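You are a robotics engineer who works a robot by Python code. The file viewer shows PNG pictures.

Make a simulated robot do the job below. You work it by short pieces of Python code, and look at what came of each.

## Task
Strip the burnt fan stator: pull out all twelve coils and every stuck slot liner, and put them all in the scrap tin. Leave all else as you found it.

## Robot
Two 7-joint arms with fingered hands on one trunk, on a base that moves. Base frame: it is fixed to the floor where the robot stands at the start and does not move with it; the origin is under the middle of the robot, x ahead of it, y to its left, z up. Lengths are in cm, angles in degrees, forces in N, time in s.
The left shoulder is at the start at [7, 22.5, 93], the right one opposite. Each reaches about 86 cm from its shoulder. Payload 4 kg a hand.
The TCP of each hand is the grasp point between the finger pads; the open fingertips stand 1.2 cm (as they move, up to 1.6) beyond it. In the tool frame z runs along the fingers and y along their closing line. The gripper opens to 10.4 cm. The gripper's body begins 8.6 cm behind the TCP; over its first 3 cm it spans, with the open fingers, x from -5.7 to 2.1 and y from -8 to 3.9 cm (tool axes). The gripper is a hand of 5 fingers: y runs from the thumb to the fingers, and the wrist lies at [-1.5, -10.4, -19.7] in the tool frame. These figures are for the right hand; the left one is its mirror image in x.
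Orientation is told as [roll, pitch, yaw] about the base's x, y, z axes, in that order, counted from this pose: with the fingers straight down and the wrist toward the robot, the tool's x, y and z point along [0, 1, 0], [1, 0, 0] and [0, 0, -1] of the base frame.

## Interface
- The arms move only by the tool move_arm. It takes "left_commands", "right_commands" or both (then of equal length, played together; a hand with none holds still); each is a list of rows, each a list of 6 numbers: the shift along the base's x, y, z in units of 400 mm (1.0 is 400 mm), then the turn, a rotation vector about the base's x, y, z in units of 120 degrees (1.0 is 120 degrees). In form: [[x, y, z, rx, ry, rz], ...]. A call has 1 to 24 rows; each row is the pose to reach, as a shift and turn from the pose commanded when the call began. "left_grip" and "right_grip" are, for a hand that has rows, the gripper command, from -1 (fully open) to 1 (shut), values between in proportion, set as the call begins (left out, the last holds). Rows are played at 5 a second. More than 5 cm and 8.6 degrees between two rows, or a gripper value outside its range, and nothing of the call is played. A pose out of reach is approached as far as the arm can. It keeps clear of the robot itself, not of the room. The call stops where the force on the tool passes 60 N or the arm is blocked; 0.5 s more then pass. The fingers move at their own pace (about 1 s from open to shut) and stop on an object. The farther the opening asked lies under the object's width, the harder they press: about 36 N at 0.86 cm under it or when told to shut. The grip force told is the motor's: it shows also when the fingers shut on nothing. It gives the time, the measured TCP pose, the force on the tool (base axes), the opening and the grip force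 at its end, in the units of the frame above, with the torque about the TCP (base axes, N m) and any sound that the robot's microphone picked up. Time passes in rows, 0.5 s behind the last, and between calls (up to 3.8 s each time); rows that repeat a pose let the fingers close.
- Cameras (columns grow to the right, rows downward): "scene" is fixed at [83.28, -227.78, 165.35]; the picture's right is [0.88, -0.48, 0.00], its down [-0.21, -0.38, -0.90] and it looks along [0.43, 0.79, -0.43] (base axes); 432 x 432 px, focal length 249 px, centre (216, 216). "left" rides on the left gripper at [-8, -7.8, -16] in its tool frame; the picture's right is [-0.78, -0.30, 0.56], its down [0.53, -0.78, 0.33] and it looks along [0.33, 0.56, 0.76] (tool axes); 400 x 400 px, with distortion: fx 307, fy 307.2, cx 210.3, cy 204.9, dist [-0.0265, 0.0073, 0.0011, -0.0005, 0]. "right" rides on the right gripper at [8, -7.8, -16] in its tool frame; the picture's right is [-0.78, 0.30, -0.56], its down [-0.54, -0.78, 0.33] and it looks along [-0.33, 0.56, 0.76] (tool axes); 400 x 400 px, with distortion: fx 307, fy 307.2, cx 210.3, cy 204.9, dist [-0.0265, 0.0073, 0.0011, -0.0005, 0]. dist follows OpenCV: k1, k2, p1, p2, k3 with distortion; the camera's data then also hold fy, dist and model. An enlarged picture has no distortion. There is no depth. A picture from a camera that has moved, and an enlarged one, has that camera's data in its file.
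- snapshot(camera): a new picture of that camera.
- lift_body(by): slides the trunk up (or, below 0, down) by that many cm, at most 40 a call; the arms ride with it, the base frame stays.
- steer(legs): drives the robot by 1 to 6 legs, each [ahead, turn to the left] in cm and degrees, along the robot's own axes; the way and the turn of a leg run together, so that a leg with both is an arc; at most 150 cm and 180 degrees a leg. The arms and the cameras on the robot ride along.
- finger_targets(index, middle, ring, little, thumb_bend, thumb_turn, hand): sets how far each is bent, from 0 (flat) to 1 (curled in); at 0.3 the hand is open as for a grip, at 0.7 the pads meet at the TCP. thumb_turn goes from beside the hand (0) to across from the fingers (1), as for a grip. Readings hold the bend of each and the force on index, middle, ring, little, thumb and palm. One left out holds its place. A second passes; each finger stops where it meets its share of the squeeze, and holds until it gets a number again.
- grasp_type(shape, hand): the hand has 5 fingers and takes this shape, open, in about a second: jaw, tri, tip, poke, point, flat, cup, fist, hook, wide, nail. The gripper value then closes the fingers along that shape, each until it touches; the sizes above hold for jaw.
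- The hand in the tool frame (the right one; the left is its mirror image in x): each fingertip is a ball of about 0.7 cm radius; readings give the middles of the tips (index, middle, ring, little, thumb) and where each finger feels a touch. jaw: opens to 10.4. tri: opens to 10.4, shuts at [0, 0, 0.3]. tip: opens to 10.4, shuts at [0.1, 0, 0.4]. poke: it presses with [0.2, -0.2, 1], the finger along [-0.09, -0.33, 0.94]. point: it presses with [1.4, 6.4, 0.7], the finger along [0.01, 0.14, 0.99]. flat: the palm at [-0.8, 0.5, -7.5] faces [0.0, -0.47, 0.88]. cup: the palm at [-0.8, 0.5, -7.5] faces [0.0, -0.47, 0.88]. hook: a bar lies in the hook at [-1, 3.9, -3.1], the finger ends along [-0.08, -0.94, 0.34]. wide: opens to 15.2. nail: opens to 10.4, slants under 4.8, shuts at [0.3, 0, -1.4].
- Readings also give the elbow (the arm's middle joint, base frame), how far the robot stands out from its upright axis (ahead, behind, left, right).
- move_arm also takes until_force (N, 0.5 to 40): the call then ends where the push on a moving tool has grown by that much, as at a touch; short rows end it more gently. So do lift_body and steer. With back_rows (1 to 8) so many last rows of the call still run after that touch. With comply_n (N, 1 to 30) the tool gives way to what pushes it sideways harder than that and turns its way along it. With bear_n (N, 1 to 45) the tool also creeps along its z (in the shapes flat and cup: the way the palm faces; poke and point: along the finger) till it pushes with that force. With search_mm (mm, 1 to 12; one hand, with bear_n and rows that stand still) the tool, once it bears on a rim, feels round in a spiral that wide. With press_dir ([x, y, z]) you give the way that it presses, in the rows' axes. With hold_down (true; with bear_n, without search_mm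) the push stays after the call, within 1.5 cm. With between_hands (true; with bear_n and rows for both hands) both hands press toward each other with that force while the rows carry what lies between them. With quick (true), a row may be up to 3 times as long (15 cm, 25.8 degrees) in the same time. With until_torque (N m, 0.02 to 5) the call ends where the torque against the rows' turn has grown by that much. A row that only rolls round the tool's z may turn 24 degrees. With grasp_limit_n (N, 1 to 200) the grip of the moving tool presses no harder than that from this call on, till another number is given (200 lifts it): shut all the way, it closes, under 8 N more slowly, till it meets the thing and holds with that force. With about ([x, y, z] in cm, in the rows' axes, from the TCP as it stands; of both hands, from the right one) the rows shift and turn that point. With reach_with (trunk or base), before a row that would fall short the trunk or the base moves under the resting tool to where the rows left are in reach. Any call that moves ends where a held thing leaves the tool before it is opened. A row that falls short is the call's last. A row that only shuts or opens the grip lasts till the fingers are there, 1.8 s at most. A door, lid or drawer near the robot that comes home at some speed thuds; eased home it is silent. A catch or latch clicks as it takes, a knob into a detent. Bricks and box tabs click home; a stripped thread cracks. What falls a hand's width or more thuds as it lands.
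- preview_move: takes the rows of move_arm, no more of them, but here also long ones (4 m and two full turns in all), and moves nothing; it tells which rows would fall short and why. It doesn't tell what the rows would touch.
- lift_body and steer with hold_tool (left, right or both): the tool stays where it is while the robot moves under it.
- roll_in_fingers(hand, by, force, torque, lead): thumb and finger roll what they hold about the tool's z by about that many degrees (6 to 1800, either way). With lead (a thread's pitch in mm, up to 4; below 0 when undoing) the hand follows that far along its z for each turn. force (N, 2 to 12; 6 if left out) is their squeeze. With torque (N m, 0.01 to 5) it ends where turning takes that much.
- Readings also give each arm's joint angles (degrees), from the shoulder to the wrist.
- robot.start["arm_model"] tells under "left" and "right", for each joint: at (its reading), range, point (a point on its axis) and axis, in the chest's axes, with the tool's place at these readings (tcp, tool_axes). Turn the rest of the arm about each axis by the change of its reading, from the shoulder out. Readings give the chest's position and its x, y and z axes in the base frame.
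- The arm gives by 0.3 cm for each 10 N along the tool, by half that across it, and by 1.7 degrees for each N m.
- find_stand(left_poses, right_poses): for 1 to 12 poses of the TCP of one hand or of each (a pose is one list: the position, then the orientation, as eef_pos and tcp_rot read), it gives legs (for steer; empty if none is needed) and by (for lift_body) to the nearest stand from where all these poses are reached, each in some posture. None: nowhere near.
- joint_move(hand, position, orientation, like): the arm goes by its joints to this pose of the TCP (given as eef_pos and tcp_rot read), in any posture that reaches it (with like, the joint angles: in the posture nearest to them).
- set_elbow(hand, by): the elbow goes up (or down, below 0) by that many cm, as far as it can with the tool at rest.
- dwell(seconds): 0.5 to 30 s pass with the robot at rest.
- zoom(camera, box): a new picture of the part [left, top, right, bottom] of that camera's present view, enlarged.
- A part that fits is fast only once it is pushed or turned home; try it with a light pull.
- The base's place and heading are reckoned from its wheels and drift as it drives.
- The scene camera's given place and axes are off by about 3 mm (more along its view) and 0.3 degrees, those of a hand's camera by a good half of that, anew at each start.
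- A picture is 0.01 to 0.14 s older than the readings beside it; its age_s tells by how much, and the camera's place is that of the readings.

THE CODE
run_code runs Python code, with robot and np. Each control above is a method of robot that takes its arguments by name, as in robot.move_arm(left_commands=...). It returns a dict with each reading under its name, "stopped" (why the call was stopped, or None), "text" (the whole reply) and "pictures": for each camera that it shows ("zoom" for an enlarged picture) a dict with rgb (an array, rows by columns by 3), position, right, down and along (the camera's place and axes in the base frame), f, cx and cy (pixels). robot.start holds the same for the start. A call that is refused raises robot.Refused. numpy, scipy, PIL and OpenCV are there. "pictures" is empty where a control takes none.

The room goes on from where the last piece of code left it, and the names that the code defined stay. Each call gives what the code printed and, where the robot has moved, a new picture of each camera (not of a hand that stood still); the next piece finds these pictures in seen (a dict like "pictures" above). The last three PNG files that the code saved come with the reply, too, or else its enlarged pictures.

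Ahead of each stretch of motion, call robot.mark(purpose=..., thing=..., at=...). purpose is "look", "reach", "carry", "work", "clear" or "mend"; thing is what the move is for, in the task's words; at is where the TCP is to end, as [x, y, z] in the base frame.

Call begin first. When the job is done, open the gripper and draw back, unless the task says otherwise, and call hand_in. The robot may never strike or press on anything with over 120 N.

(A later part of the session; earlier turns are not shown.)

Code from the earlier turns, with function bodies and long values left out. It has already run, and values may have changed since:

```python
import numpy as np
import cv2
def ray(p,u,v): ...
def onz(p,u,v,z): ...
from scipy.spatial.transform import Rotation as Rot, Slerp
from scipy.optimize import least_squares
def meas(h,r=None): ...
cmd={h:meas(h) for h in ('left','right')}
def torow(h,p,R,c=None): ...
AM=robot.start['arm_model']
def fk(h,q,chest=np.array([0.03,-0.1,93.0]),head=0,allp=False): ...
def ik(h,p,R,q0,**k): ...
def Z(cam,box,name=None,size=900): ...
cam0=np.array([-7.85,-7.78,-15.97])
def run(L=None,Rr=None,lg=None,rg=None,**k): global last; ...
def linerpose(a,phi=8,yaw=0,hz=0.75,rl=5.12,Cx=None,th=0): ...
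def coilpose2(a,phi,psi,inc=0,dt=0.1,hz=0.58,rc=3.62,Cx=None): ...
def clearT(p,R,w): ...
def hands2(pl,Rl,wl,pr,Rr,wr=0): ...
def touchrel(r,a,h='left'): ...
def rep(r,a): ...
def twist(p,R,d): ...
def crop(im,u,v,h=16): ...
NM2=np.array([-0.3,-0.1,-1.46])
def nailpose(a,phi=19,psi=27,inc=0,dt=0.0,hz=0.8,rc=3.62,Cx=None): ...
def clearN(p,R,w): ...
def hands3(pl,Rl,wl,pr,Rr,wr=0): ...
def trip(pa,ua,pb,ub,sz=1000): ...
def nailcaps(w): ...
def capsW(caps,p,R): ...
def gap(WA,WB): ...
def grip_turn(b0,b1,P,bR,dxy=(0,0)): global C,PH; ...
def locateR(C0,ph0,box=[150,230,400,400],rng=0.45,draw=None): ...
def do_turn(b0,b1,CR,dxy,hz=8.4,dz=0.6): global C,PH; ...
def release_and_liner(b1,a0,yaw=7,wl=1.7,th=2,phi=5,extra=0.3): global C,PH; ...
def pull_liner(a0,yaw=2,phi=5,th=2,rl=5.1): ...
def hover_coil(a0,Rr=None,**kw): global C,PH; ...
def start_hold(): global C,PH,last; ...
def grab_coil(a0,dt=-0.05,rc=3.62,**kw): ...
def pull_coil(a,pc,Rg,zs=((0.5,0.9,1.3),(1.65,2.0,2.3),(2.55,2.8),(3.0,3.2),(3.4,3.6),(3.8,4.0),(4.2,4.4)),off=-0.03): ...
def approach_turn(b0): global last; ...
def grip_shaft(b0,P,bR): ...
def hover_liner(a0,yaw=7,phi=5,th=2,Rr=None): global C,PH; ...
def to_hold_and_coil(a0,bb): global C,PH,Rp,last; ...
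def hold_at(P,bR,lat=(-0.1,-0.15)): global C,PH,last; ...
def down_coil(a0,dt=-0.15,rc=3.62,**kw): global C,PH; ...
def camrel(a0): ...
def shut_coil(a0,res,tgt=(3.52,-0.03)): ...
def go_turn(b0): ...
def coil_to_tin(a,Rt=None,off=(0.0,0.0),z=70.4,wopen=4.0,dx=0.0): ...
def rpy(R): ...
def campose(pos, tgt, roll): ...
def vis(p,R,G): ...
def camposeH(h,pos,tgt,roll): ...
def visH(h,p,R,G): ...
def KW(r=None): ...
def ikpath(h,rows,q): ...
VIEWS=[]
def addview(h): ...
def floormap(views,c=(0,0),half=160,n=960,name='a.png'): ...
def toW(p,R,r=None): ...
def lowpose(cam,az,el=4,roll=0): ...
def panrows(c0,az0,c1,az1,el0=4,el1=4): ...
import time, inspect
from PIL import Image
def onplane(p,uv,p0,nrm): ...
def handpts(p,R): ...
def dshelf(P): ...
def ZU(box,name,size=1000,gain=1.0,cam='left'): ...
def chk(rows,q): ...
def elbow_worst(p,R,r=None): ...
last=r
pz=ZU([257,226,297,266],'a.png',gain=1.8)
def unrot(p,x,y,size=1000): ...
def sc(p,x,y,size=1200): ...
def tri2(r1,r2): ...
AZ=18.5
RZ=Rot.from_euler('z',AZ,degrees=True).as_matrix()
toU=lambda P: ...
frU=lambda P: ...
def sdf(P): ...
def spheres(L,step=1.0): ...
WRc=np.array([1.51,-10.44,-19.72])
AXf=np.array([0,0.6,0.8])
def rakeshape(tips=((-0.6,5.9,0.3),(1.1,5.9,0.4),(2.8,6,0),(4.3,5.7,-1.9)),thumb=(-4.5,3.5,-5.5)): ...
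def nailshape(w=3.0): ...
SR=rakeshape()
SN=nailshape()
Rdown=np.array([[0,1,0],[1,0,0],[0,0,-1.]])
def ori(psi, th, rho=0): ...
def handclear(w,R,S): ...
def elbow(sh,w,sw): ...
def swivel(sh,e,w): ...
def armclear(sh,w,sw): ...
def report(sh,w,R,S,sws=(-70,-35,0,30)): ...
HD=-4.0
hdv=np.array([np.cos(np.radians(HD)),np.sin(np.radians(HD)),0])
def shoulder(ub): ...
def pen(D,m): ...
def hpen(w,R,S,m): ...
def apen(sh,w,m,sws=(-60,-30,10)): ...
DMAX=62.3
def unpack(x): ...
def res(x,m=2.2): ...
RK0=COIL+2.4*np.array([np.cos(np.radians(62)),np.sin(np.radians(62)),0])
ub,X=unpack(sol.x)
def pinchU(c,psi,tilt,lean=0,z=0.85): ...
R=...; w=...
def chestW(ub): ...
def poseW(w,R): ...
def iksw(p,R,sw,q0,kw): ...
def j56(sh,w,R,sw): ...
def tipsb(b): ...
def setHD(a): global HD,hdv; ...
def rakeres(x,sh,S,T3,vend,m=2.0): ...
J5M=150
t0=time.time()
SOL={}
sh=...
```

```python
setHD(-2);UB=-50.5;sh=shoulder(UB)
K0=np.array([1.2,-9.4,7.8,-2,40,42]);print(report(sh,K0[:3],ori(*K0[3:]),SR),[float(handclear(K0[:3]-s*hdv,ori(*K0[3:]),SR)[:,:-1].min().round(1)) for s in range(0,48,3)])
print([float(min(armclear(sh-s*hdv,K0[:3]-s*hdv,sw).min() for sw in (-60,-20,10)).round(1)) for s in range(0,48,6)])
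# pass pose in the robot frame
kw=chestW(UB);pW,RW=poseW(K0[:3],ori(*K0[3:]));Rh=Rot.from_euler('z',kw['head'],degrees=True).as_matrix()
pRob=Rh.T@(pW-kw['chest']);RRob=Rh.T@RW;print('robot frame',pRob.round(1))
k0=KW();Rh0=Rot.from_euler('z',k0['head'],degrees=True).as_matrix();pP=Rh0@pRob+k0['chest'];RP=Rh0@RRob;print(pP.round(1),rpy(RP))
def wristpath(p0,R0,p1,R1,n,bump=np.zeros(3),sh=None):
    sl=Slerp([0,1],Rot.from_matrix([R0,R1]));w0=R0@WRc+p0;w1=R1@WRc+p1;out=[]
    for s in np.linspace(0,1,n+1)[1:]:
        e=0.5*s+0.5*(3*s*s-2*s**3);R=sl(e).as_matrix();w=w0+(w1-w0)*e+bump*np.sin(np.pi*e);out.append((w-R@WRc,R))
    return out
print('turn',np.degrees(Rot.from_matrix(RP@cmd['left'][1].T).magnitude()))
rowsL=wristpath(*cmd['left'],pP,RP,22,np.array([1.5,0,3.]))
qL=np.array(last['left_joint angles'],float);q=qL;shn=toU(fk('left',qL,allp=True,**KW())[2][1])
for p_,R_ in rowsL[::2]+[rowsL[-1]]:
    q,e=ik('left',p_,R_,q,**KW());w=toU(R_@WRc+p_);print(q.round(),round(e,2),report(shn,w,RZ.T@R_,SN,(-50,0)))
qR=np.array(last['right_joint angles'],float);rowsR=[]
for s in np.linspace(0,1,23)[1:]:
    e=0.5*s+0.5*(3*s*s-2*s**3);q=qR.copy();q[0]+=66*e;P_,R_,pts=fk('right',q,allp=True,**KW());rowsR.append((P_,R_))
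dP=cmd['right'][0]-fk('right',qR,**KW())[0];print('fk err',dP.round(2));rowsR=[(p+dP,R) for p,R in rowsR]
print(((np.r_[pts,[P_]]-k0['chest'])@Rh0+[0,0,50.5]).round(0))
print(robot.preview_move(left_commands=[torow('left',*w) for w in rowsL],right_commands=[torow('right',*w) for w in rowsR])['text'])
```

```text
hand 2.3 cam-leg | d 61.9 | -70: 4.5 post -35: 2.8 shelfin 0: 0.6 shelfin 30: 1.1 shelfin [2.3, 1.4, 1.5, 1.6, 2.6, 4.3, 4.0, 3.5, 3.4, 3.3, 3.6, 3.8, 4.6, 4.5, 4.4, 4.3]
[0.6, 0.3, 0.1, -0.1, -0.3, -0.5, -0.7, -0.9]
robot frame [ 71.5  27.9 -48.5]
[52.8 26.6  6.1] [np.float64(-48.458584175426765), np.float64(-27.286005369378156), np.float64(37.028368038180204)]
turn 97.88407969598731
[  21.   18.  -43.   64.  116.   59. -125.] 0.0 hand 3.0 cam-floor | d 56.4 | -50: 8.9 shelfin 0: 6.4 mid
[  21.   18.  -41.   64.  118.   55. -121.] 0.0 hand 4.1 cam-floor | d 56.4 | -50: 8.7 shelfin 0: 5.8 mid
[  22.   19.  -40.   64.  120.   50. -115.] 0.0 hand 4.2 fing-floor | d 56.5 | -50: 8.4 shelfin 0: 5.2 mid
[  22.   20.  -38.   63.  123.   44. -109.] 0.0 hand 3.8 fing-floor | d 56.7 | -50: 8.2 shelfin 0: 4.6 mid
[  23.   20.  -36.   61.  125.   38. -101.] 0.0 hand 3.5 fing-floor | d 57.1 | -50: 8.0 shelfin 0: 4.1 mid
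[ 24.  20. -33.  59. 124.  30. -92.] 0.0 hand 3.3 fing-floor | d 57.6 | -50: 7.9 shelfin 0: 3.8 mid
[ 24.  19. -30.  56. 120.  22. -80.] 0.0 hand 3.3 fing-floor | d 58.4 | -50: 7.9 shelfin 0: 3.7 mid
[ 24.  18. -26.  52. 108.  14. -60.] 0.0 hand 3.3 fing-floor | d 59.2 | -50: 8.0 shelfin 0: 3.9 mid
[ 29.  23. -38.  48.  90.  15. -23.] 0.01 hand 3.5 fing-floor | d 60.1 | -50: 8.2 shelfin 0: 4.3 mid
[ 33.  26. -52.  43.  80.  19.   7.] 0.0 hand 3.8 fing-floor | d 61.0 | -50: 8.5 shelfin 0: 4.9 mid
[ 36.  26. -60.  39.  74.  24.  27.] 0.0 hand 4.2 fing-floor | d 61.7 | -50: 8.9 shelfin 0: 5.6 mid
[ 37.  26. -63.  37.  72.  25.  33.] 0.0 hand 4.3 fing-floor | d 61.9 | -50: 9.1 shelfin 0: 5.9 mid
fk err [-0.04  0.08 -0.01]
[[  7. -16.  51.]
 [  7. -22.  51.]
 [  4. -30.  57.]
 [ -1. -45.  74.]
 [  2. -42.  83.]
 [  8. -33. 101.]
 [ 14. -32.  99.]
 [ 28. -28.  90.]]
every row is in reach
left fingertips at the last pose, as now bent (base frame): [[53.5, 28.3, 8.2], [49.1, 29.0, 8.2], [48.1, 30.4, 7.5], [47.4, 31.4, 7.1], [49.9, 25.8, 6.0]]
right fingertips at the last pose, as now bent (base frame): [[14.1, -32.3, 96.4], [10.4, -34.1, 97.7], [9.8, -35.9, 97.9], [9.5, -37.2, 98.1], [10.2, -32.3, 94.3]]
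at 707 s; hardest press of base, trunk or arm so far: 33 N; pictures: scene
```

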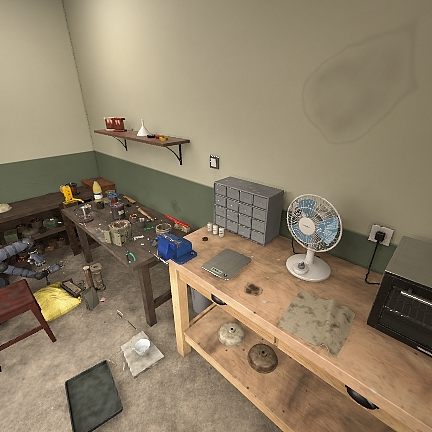

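```python
setHD(0);VB=-40.7;UB=-50.2
def shoulder(ub): return np.array([ub+7,VB+22.5,50.5])
def chestW(ub): return dict(chest=frU((ub,VB,50.5)),head=AZ)
sh=shoulder(UB);K0=np.array([1.2,-9.3,7.8,-2,40,54]);print(report(sh,K0[:3],ori(*K0[3:]),SR),[float(handclear(K0[:3]-s*hdv,ori(*K0[3:]),SR)[:,:-1].min().round(1)) for s in range(0,48,3)])
kw=chestW(UB);pW,RW=poseW(K0[:3],ori(*K0[3:]));Rh=Rot.from_euler('z',kw['head'],degrees=True).as_matrix()
pRob=Rh.T@(pW-kw['chest']);RRob=Rh.T@RW;pP=Rh0@pRob+k0['chest'];RP=Rh0@RRob
rowsL=wristpath(*cmd['left'],pP,RP,22,np.array([1.5,0,3.]))
print(min(handclear(toU(R_@WRc+p_),RZ.T@R_,SN).min() for p_,R_ in rowsL).round(1),min(armclear(shn,toU(R_@WRc+p_),s).min() for p_,R_ in rowsL for s in (-40,0,25)).round(1))
pv=robot.preview_move(left_commands=[torow('left',*w) for w in rowsL],right_commands=[torow('right',*w) for w in rowsR])['text'];print(pv)
def state(r=None,S=None):
    r=r or last;p,R=meas('left',r);pts=toU(fk('left',np.array(r['left_joint angles'],float),allp=True,**KW(r))[2]);w=toU(R@WRc+p);e=toU(r['left_elbow']);sw=swivel(pts[1],e,w)
    print('stopped',r['stopped'],'| q',r['left_joint angles'],'| F',r['left_wrist_force'],[l for l in r['text'].split('\n') if 'lean' in l or 'sound' in l])
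    print('base',toU(r['robot x, y, heading'][:2]+[0]).round(1),round(r['robot x, y, heading'][2]-AZ,1),'sh',pts[1].round(1),'elbow',e.round(1),'wrist',w.round(1),'swivel',round(sw),report(pts[1],w,RZ.T@R,S or SR,(round(sw),)))
    print('tips',toU(np.array(r['left_fingertips'])@R.T+p).round(1).tolist())
    return pts[1],w,RZ.T@R,sw
if pv.startswith('every row'):
    robot.mark(purpose='mend',thing='dropped coil under the shelf: arm to the narrow pose for the lane',at=[float(v) for v in pP])
    r=run(L=rowsL,Rr=rowsR);st=state(S=SN);print(r['right_eef_pos'],r['right_elbow'],r['stands out'],r['chest position'])
```

```text
hand 2.7 palm-floor | d 62.2 | -70: 4.4 post -35: 3.0 shelfin 0: 1.0 shelfin 30: 1.5 shelfin [3.7, 2.8, 2.8, 2.8, 3.5, 4.5, 4.5, 4.4, 4.4, 4.4, 4.7, 5.0, 5.7, 5.7, 5.7, 5.7]
3.0 4.6
every row is in reach
left fingertips at the last pose, as now bent (base frame): [[54.4, 25.7, 9.0], [50.0, 26.4, 8.7], [49.0, 27.6, 7.8], [48.4, 28.5, 7.2], [50.9, 22.8, 7.3]]
right fingertips at the last pose, as now bent (base frame): [[14.1, -32.3, 96.4], [10.4, -34.1, 97.7], [9.8, -35.9, 97.9], [9.5, -37.2, 98.1], [10.2, -32.3, 94.3]]
stopped None | q [38.8, 23.3, -63.8, 34.0, 63.2, 26.6, 52.4] | F [-0.4, -0.3, -0.3] []
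base [-96.6 -39.1   0. ] -14.4 sh [-84.1 -19.1  54.7] elbow [-61.5 -13.2  31.1] wrist [-38.9 -21.4  12. ] swivel -15 hand 5.1 fing-floor | d 62.3 | -15: 7.9 shelfin
tips [[-18.9, -31.4, 9.1], [-22.9, -29.3, 8.8], [-23.5, -27.8, 7.8], [-23.7, -26.8, 7.2], [-23.2, -32.9, 7.3]]
[12.92, -32.17, 94.13] [-9.95, -52.64, 77.06] [75.1, 27.0, 41.0, 53.8] [-16.56, -6.29, 54.67]
at 712 s; hardest press of base, trunk or arm so far: 33 N; pictures: scene, right, left
```

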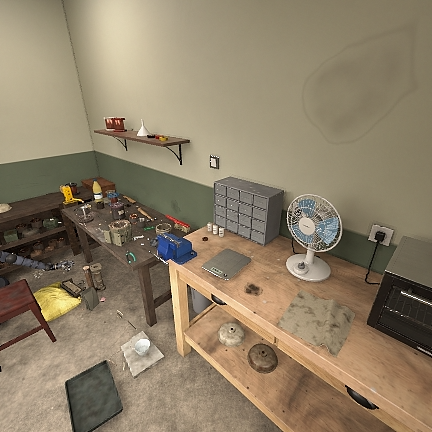

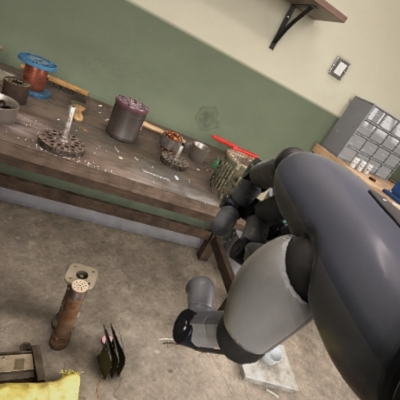

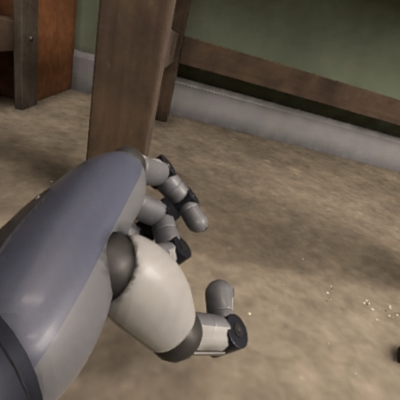

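```python
sh_,w_,R_,sw_=st
def sweep(legs,S):
    b=toU(last['robot x, y, heading'][:2]+[0]);hd=last['robot x, y, heading'][2]-AZ;b0=b.copy();h0=hd;out=[]
    for L,a in legs:
        for i in range(12):
            hd+=a/24;b=b+L/12*np.array([np.cos(np.radians(hd)),np.sin(np.radians(hd)),0]);hd+=a/24
            Rz=Rot.from_euler('z',hd-h0,degrees=True).as_matrix();T=lambda v:Rz@(v-b0)+b
            out.append((handclear(T(w_),Rz@R_,S)[:,:-1].min().round(1),armclear(T(sh_),T(w_),sw_).min().round(1)))
    print(np.array(out).T.tolist(),b.round(1),hd,T(w_).round(1));return frU(T(w_)-Rz@R_@WRc)
pe=sweep([[12,14.4]],SN)
robot.mark(purpose='mend',thing='dropped coil under the shelf: drive up to the lane',at=[float(v) for v in pe])
r=robot.steer(legs=[[12,14.4]]);last=r
for h in ('left','right'):cmd[h]=meas(h)
st=state(S=SN);print(r['trunk travel left (down, up)'])
lB=Z('left',[0,0,400,400],'a.png',1100)
```

```text
[[12.1, 11.2, 10.4, 9.7, 9.0, 8.4, 7.8, 7.4, 7.4, 7.5, 6.4, 5.3], [7.4, 6.9, 6.4, 5.9, 5.4, 4.9, 4.3, 3.8, 3.2, 2.7, 2.1, 1.6]] [-84.8 -40.6   0. ] -5.995204332975845e-15 [-33.2  -9.1  12. ]
stopped stopped in leg 1: the robot was blocked (the scanner: something stands in the base's way); the commanded pose is now the measured one | q [38.7, 23.4, -63.6, 34.3, 63.4, 26.4, 51.9] | F [0.6, 0.6, 0.1] []
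base [-93.1 -40.2   0. ] -10.3 sh [-82.2 -19.1  54.7] elbow [-60.3 -11.4  31.1] wrist [-37.  -18.   11.9] swivel -16 hand 5.1 fing-floor | d 62.3 | -16: 6.3 shelfin
tips [[-16.4, -26.5, 9.1], [-20.5, -24.7, 8.8], [-21.2, -23.2, 7.8], [-21.4, -22.2, 7.2], [-20.5, -28.3, 7.3]]
[-4.2, 89.8]
at 715 s; hardest press of base, trunk or arm so far: 33 N; pictures: scene, right, left, a.png
```

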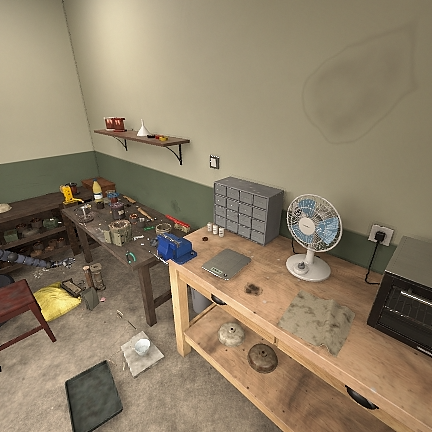

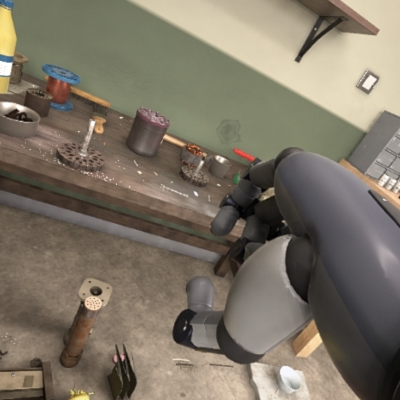

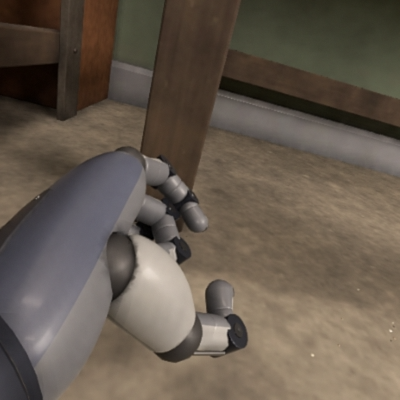

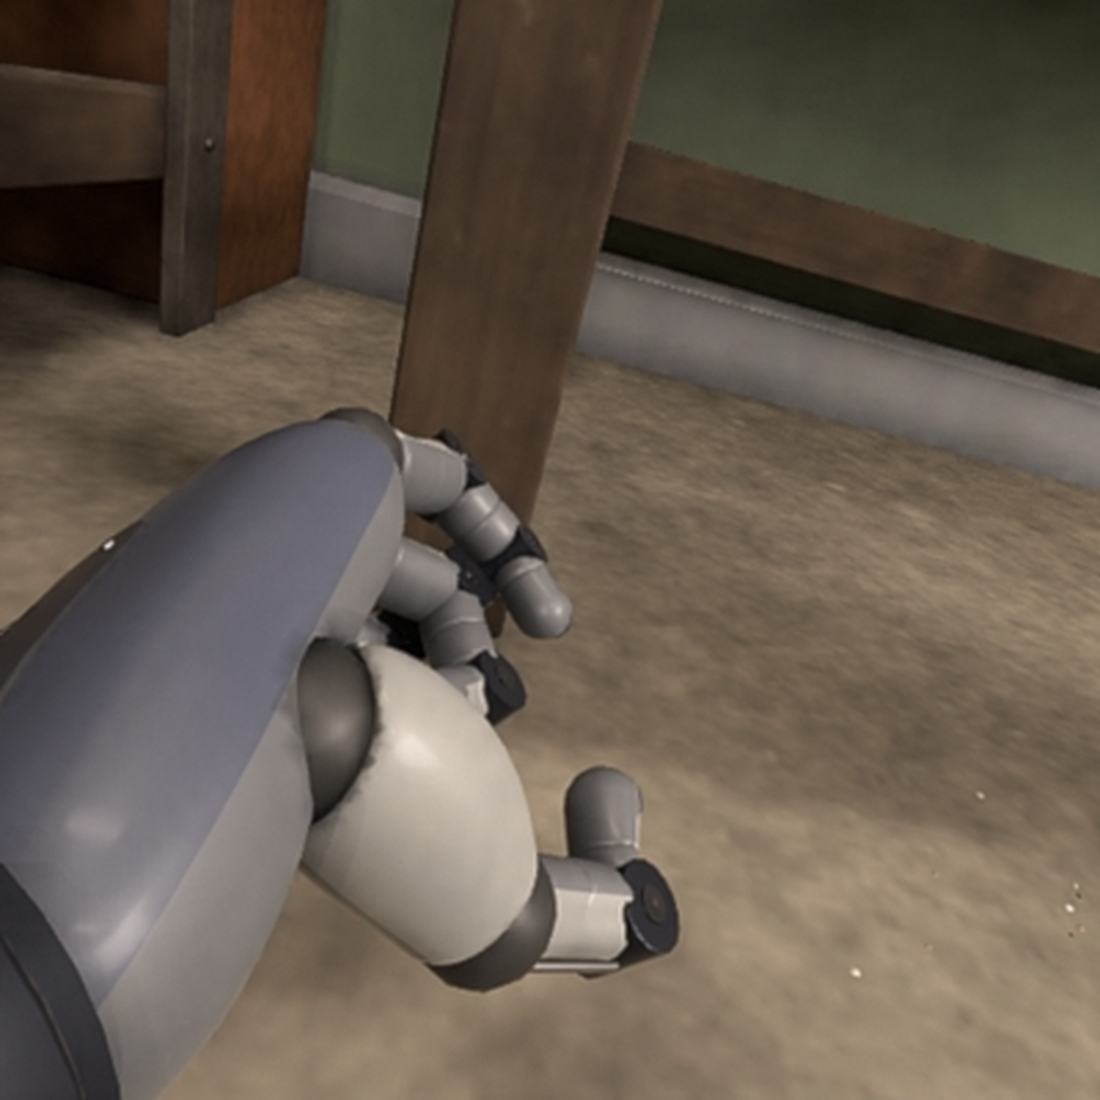

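```python
print(last['text'])
pB=Z('scene',[0,255,85,340],'b.png',1100)
print('base',toU(last['robot x, y, heading'][:2]+[0]).round(1),'start',toU((0,0,0)).round(1))
print('sack corners',[toU(list(c)+[0]).round(1).tolist() for c in [(42,11.5),(58,-28),(31,-37),(17,1)]])
# room-frame floor map from the earlier overhead views of the right camera
def roommap(views,z,name,u0=-130,u1=10,v0=-120,v1=20,k=8):
    U,V=np.meshgrid(np.arange(u1,u0,-1/k),np.arange(v1,v0,-1/k),indexing='ij');P=frU(np.stack([U.ravel(),V.ravel(),0*U.ravel()+z],1));out=np.zeros((P.shape[0],3),np.uint8)
    for h,p in views:
        d=(P-p['position'])@np.array([p['right'],p['down'],p['along']]).T;u=p['cx']+p['f']*d[:,0]/d[:,2];v=p['cy']+p['f']*d[:,1]/d[:,2];N=p['rgb'].shape[0]
        ok=(d[:,2]>1)&(u>0)&(u<N-1)&(v>0)&(v<N-1);out[ok]=p['rgb'][v[ok].round().astype(int),u[ok].round().astype(int)]
    out=np.ascontiguousarray(out.reshape(U.shape+(3,)));px=lambda u,v:(int((v1-v)*k),int((u1-u)*k))
    for g_ in range(-120,21,20):
        cv2.line(out,px(g_,v1),px(g_,v0),(0,150,0),1);cv2.line(out,px(u1,g_),px(u0,g_),(0,150,0),1);cv2.putText(out,'u%d'%g_,px(g_+.5,v1),0,.5,(255,255,0),1);cv2.putText(out,'v%d'%g_,px(u1-2,g_),0,.5,(255,255,0),1)
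    b=toU(last['robot x, y, heading'][:2]+[0]);cv2.circle(out,px(b[0],b[1]),27*k,(255,0,0),2);b=toU((0,0,0));cv2.circle(out,px(b[0],b[1]),27*k,(0,200,255),1)
    Image.fromarray(out).save(name)
print([(h,np.round(p['position']).tolist()) for h,p in VIEWS])
roommap([VIEWS[-1],('right',p1_) ] if 'p1_' in globals() else [VIEWS[-2],VIEWS[-1]],4,'a.png')
```

```text
t: 715.4
left_eef_pos: [54.75, 29.0, 7.37]
left_tcp_rot: [-59.2, -20.6, 44.3]
left_wrist_force: [0.6, 0.6, 0.1]
left_ft_torque: [0.0, 0.0, 0.01]
left_grip_width: 3.42
left_grip_force: 0.0
left_shape: nail
left_bend: [0.69, 0.93, 0.95, 0.96, 0.48, 1.0]
left_finger forces: [0.1, 0.1, 0.1, 0.0, 0.1, 0.1]
left_fingertips: [[-0.23, 2.42, -1.39], [0.9, -0.41, -4.73], [2.53, -0.71, -5.65], [3.59, -0.76, -6.18], [-0.05, -2.44, -1.51]]
left_joint angles: [38.7, 23.4, -63.6, 34.3, 63.4, 26.4, 51.9]
left_elbow: [8.92, 31.52, 31.1]
right_eef_pos: [18.06, -29.6, 94.08]
right_tcp_rot: [14.7, -31.2, 3.2]
right_wrist_force: [-0.1, -0.3, 0.2]
right_ft_torque: [0.01, -0.01, -0.03]
right_grip_width: 2.82
right_grip_force: 0.0
right_shape: nail
right_bend: [0.7, 0.93, 0.95, 0.96, 0.5, 1.0]
right_finger forces: [0.0, 0.0, 0.1, 0.0, 0.0, 0.0]
right_fingertips: [[0.19, 2.11, -1.34], [-0.87, -0.22, -4.67], [-2.47, -0.7, -5.49], [-3.67, -0.88, -6.17], [0.2, -2.19, -1.52]]
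right_joint angles: [10.5, 130.4, 71.0, 81.7, 114.9, -94.5, 41.5]
right_elbow: [-3.14, -51.27, 77.43]
trunk travel left (down, up): [-4.2, 89.8]
robot x, y, heading: [-13.05, -6.17, 8.2]
stands out: [75.1, 27.0, 41.1, 53.8]
chest position: [-13.11, -5.99, 54.7]
chest axes: [[0.9896, 0.1436, -0.0001], [-0.1436, 0.9896, 0.0], [0.0001, 0.0, 1.0]]
hardest press of base, trunk or arm so far: 33 N
stops so far: 3
stopped in leg 1: the robot was blocked (the scanner: something stands in the base's way); the commanded pose is now the measured one
base [-93.1 -40.2   0. ] start [-78.8 -38.5   0. ]
sack corners [[-35.3, -40.9, 0.0], [-32.7, -83.4, 0.0], [-61.1, -83.4, 0.0], [-62.3, -42.9, 0.0]]
[('right', [38.0, -55.0, 95.0]), ('left', [4.0, 66.0, 100.0]), ('right', [-13.0, -66.0, 95.0]), ('left', [50.0, 44.0, 100.0]), ('right', [39.0, -34.0, 86.0]), ('left', [52.0, -7.0, 86.0]), ('right', [4.0, -13.0, 86.0]), ('left', [-6.0, 14.0, 86.0]), ('right', [40.0, -25.0, 70.0])]
at 715 s; hardest press of base, trunk or arm so far: 33 N; pictures: b.png, a.png
```

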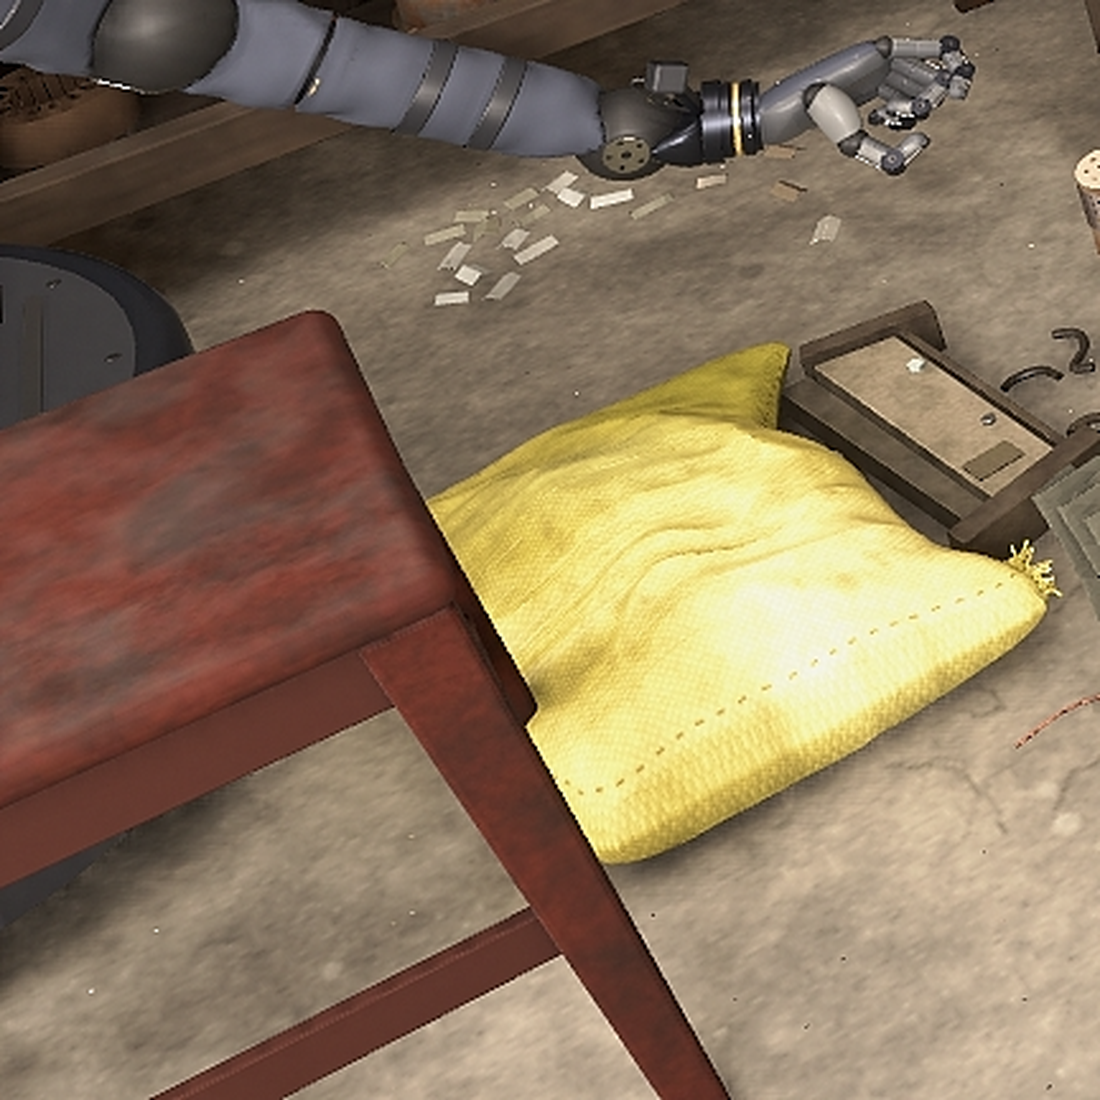

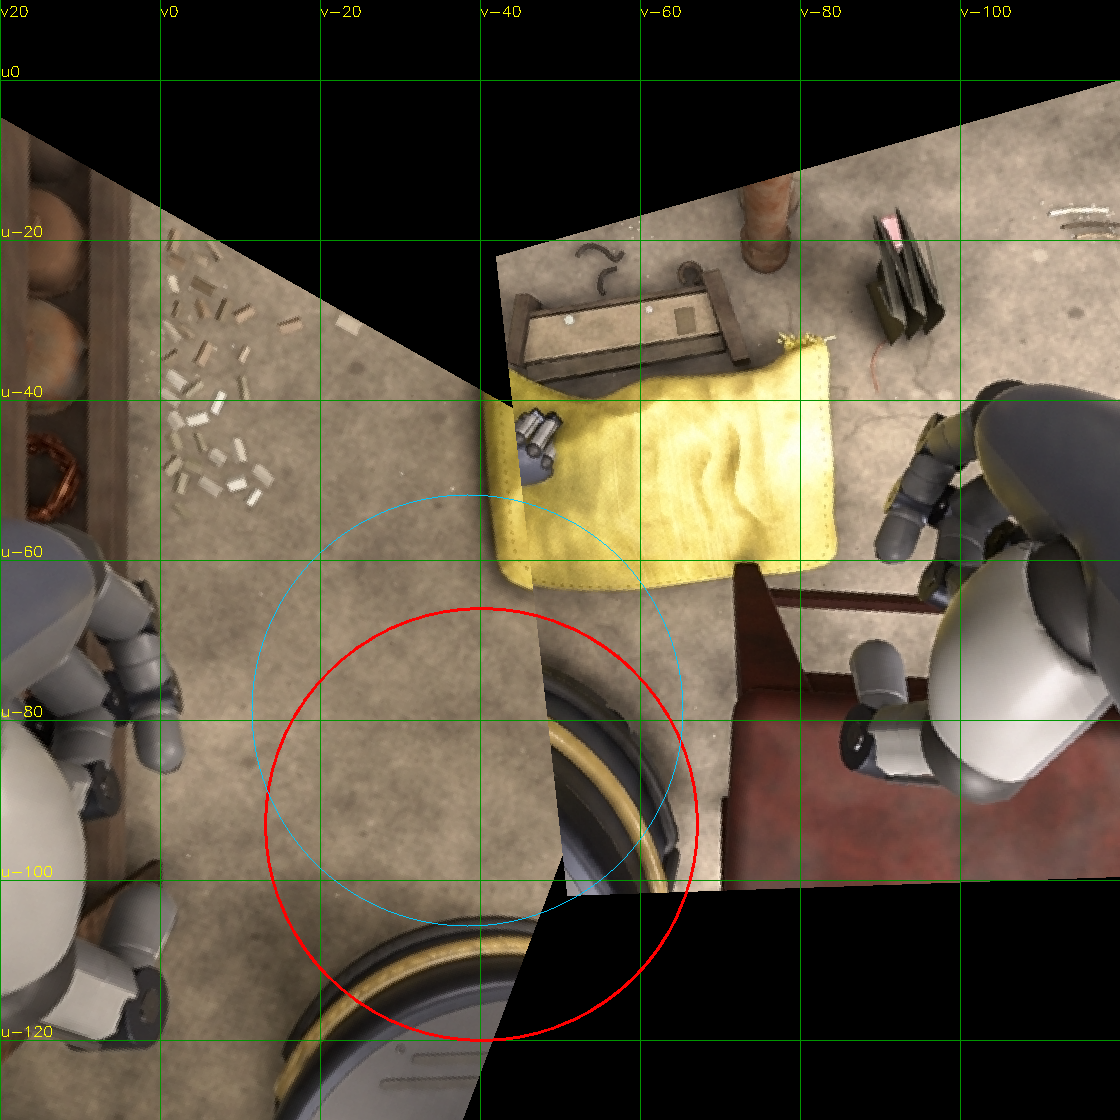

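```python
pW,RW=poseW(np.array([0.9,-8.7,7.1]),ori(50,40,0))
print(robot.find_stand(left_poses=[[float(v) for v in pW]+[float(v) for v in rpy(RW)]])['text'])
sh_,w_,R_,sw_=st
pe=sweep([[0,10.5],[8,0]],SN)
robot.mark(purpose='mend',thing='dropped coil under the shelf: drive up to the lane',at=[float(v) for v in pe])
r=robot.steer(legs=[[0,10.5],[8,0]]);last=r
for h in ('left','right'):cmd[h]=meas(h)
st=state(S=SN);print(r['robot x, y, heading'])
lB=Z('left',[0,0,400,400],'a.png',1100)
```

```text
legs: None
by: None
[[10.3, 10.6, 10.9, 10.8, 10.0, 9.2, 8.4, 7.5, 6.7, 5.9, 5.1, 4.4, 4.4, 4.3, 4.3, 4.3, 4.3, 4.3, 4.3, 4.3, 4.3, 4.3, 4.3, 4.3], [5.8, 5.3, 4.8, 4.3, 3.9, 3.4, 2.9, 2.5, 2.1, 1.6, 1.2, 0.8, 0.8, 0.8, 0.8, 0.8, 0.8, 0.8, 0.8, 0.8, 0.8, 0.8, 0.8, 0.8]] [-85.1 -40.2   0. ] 0.1999999999999993 [-33.9  -8.1  11.9]
stopped stopped in leg 1: the robot was blocked (the scanner: something stands in the base's way); the commanded pose is now the measured one | q [38.7, 23.4, -63.6, 34.3, 63.4, 26.4, 51.9] | F [0.4, 0.1, 0.2] []
base [-93.3 -39.8   0. ] -8.3 sh [-83.  -18.8  54.7] elbow [-61.6 -10.2  31.2] wrist [-37.6 -16.2  12. ] swivel -17 hand 5.1 fing-floor | d 62.4 | -17: 5.4 shelfin
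tips [[-16.8, -24.0, 9.1], [-21.0, -22.3, 8.8], [-21.7, -20.9, 7.8], [-22.0, -19.9, 7.2], [-20.9, -25.9, 7.3]]
[-13.37, -5.88, 10.2]
at 718 s; hardest press of base, trunk or arm so far: 33 N; pictures: scene, right, left, a.png
```

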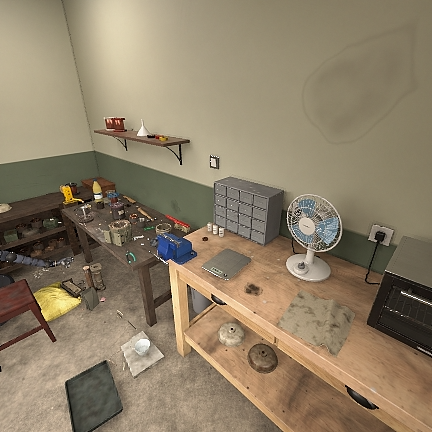

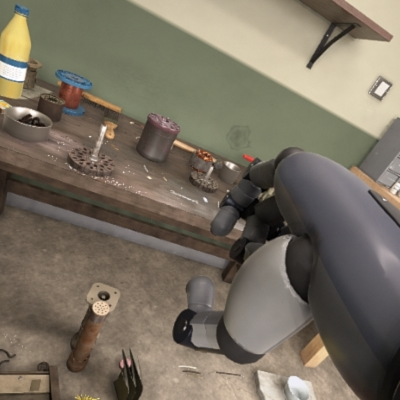

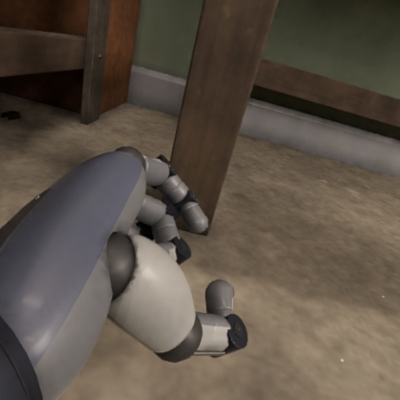

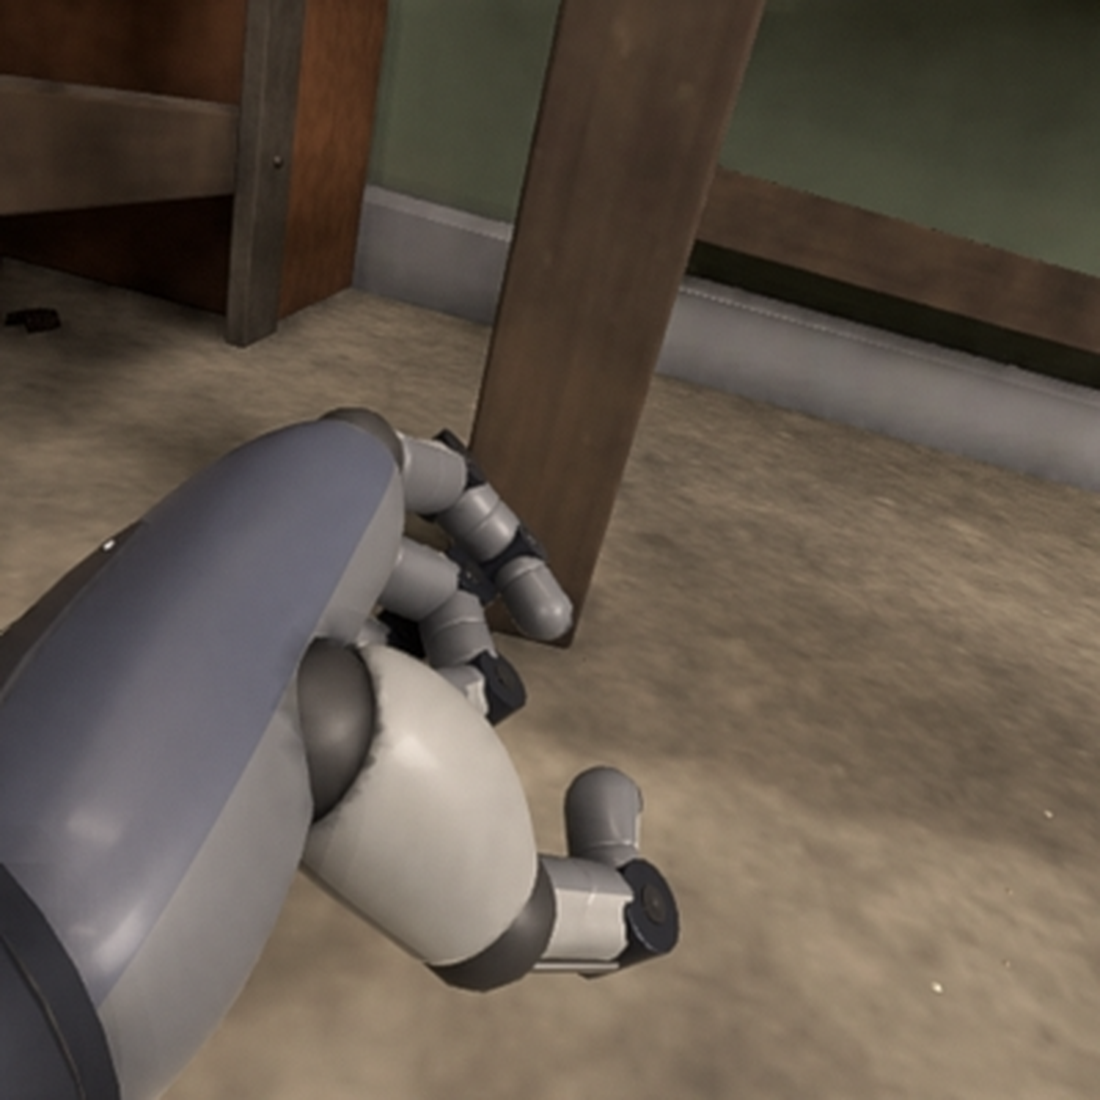

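```python
pc_=Z('left',[0,95,44,139],'a.png',900)
def standfor(pU,RU,h='left'):
    pW=frU(pU);RW=RZ@RU;r=robot.find_stand(**{h+'_poses':[[float(v) for v in pW]+[float(v) for v in rpy(RW)]]})
    if r['legs'] is None: return None
    b=toU(last['robot x, y, heading'][:2]+[0]);hd=last['robot x, y, heading'][2]-AZ
    for L,a in r['legs']:
        for i in range(20): hd+=a/40;b=b+L/20*np.array([np.cos(np.radians(hd)),np.sin(np.radians(hd)),0]);hd+=a/40
    return b[:2].round(1).tolist(),round(hd),r['by']
for u in (-15,-8,0,8,16,24):
    print('low',u,standfor((u,-12,6),ori(0,40,50)),'| z30',standfor((u,-12,30),ori(0,40,50)))
w,R=pinchU((16.5,8.4),50,0);print('pinch',standfor(w-R@WRc,R))
for u in (2,12,22,32): print('above bench',u,standfor((u,-40.7,73),ori(0,0,0)))
```

```text
low -15 ([-70.0, -35.7], -8, 0.0) | z30 ([-92.2, -32.4], -8, 0.0)
low -8 ([-68.9, -28.2], -23, 0.0) | z30 ([-84.8, -33.5], -8, 0.0)
low 0 ([-68.9, -28.2], -38, 0.0) | z30 ([-77.4, -34.6], -8, 0.0)
low 8 ([-68.9, -28.2], -38, 0.0) | z30 ([-70.0, -35.7], -8, 0.0)
low 16 None | z30 ([-68.9, -28.2], -23, 0.0)
low 24 None | z30 ([-68.9, -28.2], -38, 0.0)
pinch None
above bench 2 ([-71.1, -43.1], -23, 30.0)
above bench 12 ([-70.0, -35.7], -68, 20.0)
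above bench 22 ([-70.0, -35.7], -68, 30.0)
above bench 32 None
at 718 s; hardest press of base, trunk or arm so far: 33 N; pictures: scene, a.png
```

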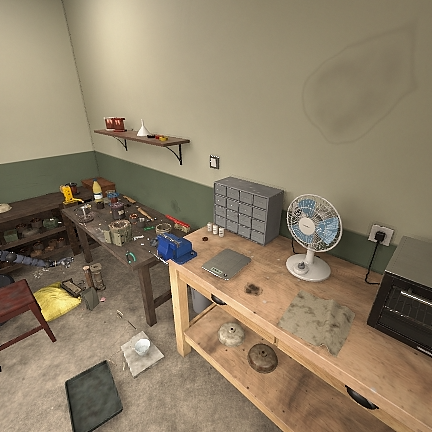

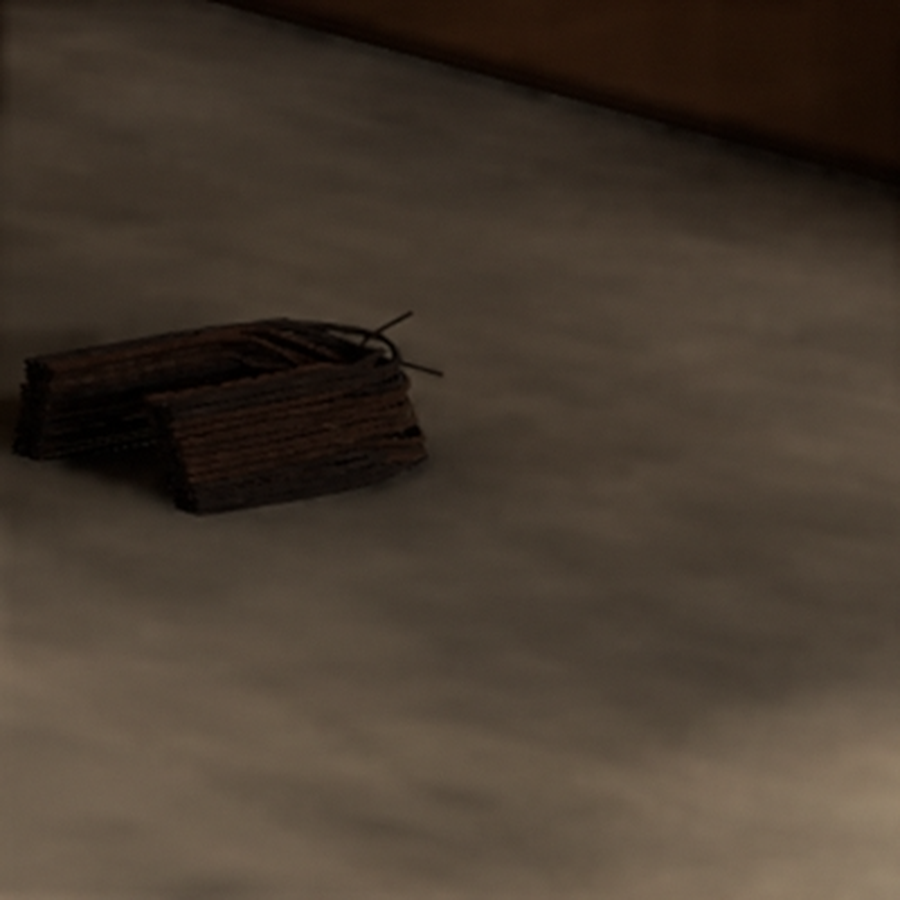

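```python
def sc9(p,x,y,size=900):
    N=p['rgb'].shape[0];return (x*N/size-0.5,y*N/size-0.5)
for nm,a_,b_ in [('far leg tip',(25,457),(340,575)),('near leg tip',(190,513),(450,583)),('crown',(427,460),(650,567))]:
    X_,e=tri2(ray(pc_,*sc9(pc_,*a_)),ray(pz,*unrot(pz,*b_)));print(nm,toU(X_).round(1),e,toU(onz(pc_,*sc9(pc_,*a_),0)).round(1))
robot.mark(purpose='mend',thing='dropped coil under the shelf: fingers to a rake, line up with the lane',at=[float(v) for v in last['left_eef_pos']])
r=robot.finger_targets(index=0.3,middle=0.3,ring=0.3,little=0.3,thumb_bend=0.0,thumb_turn=0.0,hand='left');last=r
print(r['left_fingertips'],r['left_bend']);ft=np.array(r['left_fingertips']);SR=rakeshape(ft[:4],ft[4]);st=state()
low=handclear(st[1],st[2],SR)[:,-1].min();print('lowest',low)
if low>6:
    r=robot.lift_body(by=-4.1);last=r;st=state();print(r['chest position'])
sh_,w_,R_,sw_=st
pe=sweep([[-14,0],[0,5.8],[20,0]],SR)
for h in ('left','right'):cmd[h]=meas(h)
```

```text
far leg tip [18.3 11.6 -0.3] 0.06 [17.6 11.1  0. ]
near leg tip [18.  10.1 -0.3] 0.05 [17.3  9.6  0. ]
crown [21.   9.8 -0.3] 0.06 [20.1  9.3  0. ]
[[-0.53, 2.54, -0.11], [1.05, 1.62, -1.49], [2.69, 0.95, -2.27], [3.78, 0.58, -3.26], [-2.83, -7.4, -0.73]] [0.6, 0.72, 0.75, 0.77, 0.07, 0.83]
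stopped None | q [38.7, 23.4, -63.6, 34.3, 63.3, 26.4, 52.0] | F [-1.3, 0.0, -0.5] []
base [-93.3 -39.8   0. ] -8.3 sh [-83.  -18.8  54.7] elbow [-61.6 -10.2  31.2] wrist [-37.6 -16.2  12. ] swivel -17 hand 6.1 fing-floor | d 62.3 | -17: 5.4 shelfin
tips [[-16.0, -25.0, 8.8], [-17.5, -23.5, 7.8], [-18.4, -22.3, 6.7], [-19.2, -21.2, 6.1], [-24.6, -30.3, 7.5]]
lowest 6.094505044518714
stopped None | q [38.8, 23.6, -63.9, 34.5, 63.9, 26.4, 51.7] | F [-0.4, -0.8, -0.5] []
base [-93.3 -39.8   0. ] -8.3 sh [-83.1 -18.7  50.6] elbow [-61.6 -10.2  27.1] wrist [-37.5 -16.1   7.9] swivel -17 hand 2.0 fing-floor | d 62.5 | -17: 5.6 shelfin
tips [[-13.6, -24.3, 5.4], [-13.7, -23.0, 4.1], [-14.8, -22.3, 2.8], [-16.8, -21.2, 2.0], [-26.2, -30.7, 10.1]]
[-13.26, -5.99, 50.61]
[[12.1, 12.0, 11.9, 11.7, 11.5, 11.4, 11.2, 11.0, 10.9, 10.7, 10.5, 10.4, 9.9, 9.4, 9.0, 8.5, 8.1, 7.6, 7.1, 6.7, 6.3, 5.8, 5.4, 4.9, 5.0, 5.1, 5.1, 5.2, 5.3, 5.3, 5.4, 5.5, 5.6, 5.6, 5.7, 5.8], [5.4, 5.2, 5.1, 4.9, 4.7, 4.6, 4.4, 4.2, 4.1, 3.9, 3.7, 3.6, 3.3, 3.0, 2.8, 2.5, 2.2, 2.0, 1.7, 1.5, 1.2, 1.0, 0.7, 0.5, 0.6, 0.6, 0.7, 0.8, 0.8, 0.9, 1.0, 1.1, 1.1, 1.2, 1.3, 1.4]] [-87.2 -38.7   0. ] -2.5000000000000067 [-34.1  -9.4   7.9]
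at 720 s; hardest press of base, trunk or arm so far: 33 N; pictures: scene, right, left
```

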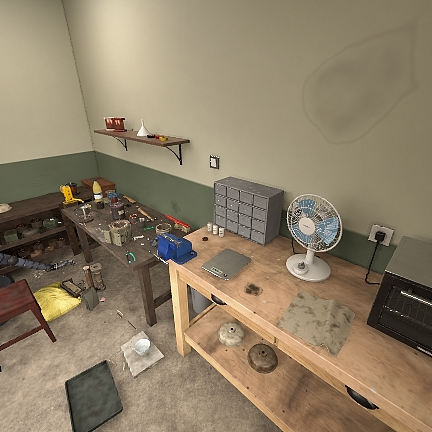

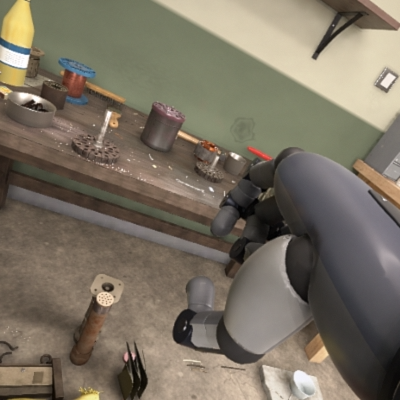

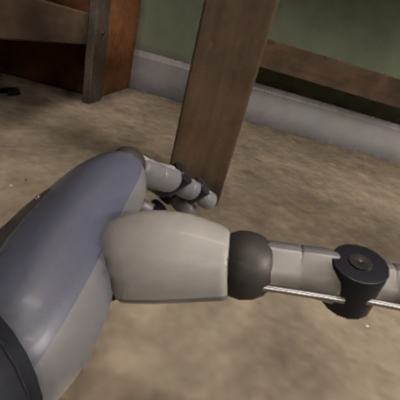

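```python
pe=sweep([[-14,0]],SR)
robot.mark(purpose='mend',thing='dropped coil under the shelf: line up with the lane',at=[float(v) for v in pe])
r=robot.steer(legs=[[-14,0]]);last=r
for h in ('left','right'):cmd[h]=meas(h)
print(r['left_fingertips'],r['left_bend']);ft=np.array(r['left_fingertips']);SR=rakeshape(ft[:4],ft[4]);st=state()
pB=Z('scene',[15,255,70,310],'b.png',1100)
```

```text
[[12.1, 12.0, 11.9, 11.7, 11.5, 11.4, 11.2, 11.0, 10.9, 10.7, 10.5, 10.4], [5.4, 5.2, 5.1, 4.9, 4.7, 4.6, 4.4, 4.2, 4.1, 3.9, 3.7, 3.6]] [-107.2  -37.8    0. ] -8.3 [-51.4 -14.1   7.9]
[[-0.52, 5.91, 0.28], [1.1, 5.89, 0.45], [2.72, 5.87, -0.04], [4.43, 5.45, -1.74], [-10.69, -4.61, -8.97]] [0.3, 0.3, 0.3, 0.32, 0.0, 0.01]
stopped None | q [38.8, 23.5, -63.9, 34.4, 63.9, 26.4, 51.7] | F [0.2, 0.4, -0.1] []
base [-107.  -38.    0.] -8.3 sh [-97.  -16.7  50.7] elbow [-75.4  -8.2  26.8] wrist [-51.6 -14.1   8. ] swivel -17 hand 2.9 fing-floor | d 62.4 | -17: 3.4 shelfin
tips [[-26.9, -21.7, 5.7], [-26.8, -20.9, 4.3], [-27.0, -19.6, 3.3], [-28.3, -17.6, 2.5], [-41.1, -26.0, 14.7]]
at 722 s; hardest press of base, trunk or arm so far: 33 N; pictures: scene, right, left, b.png
```

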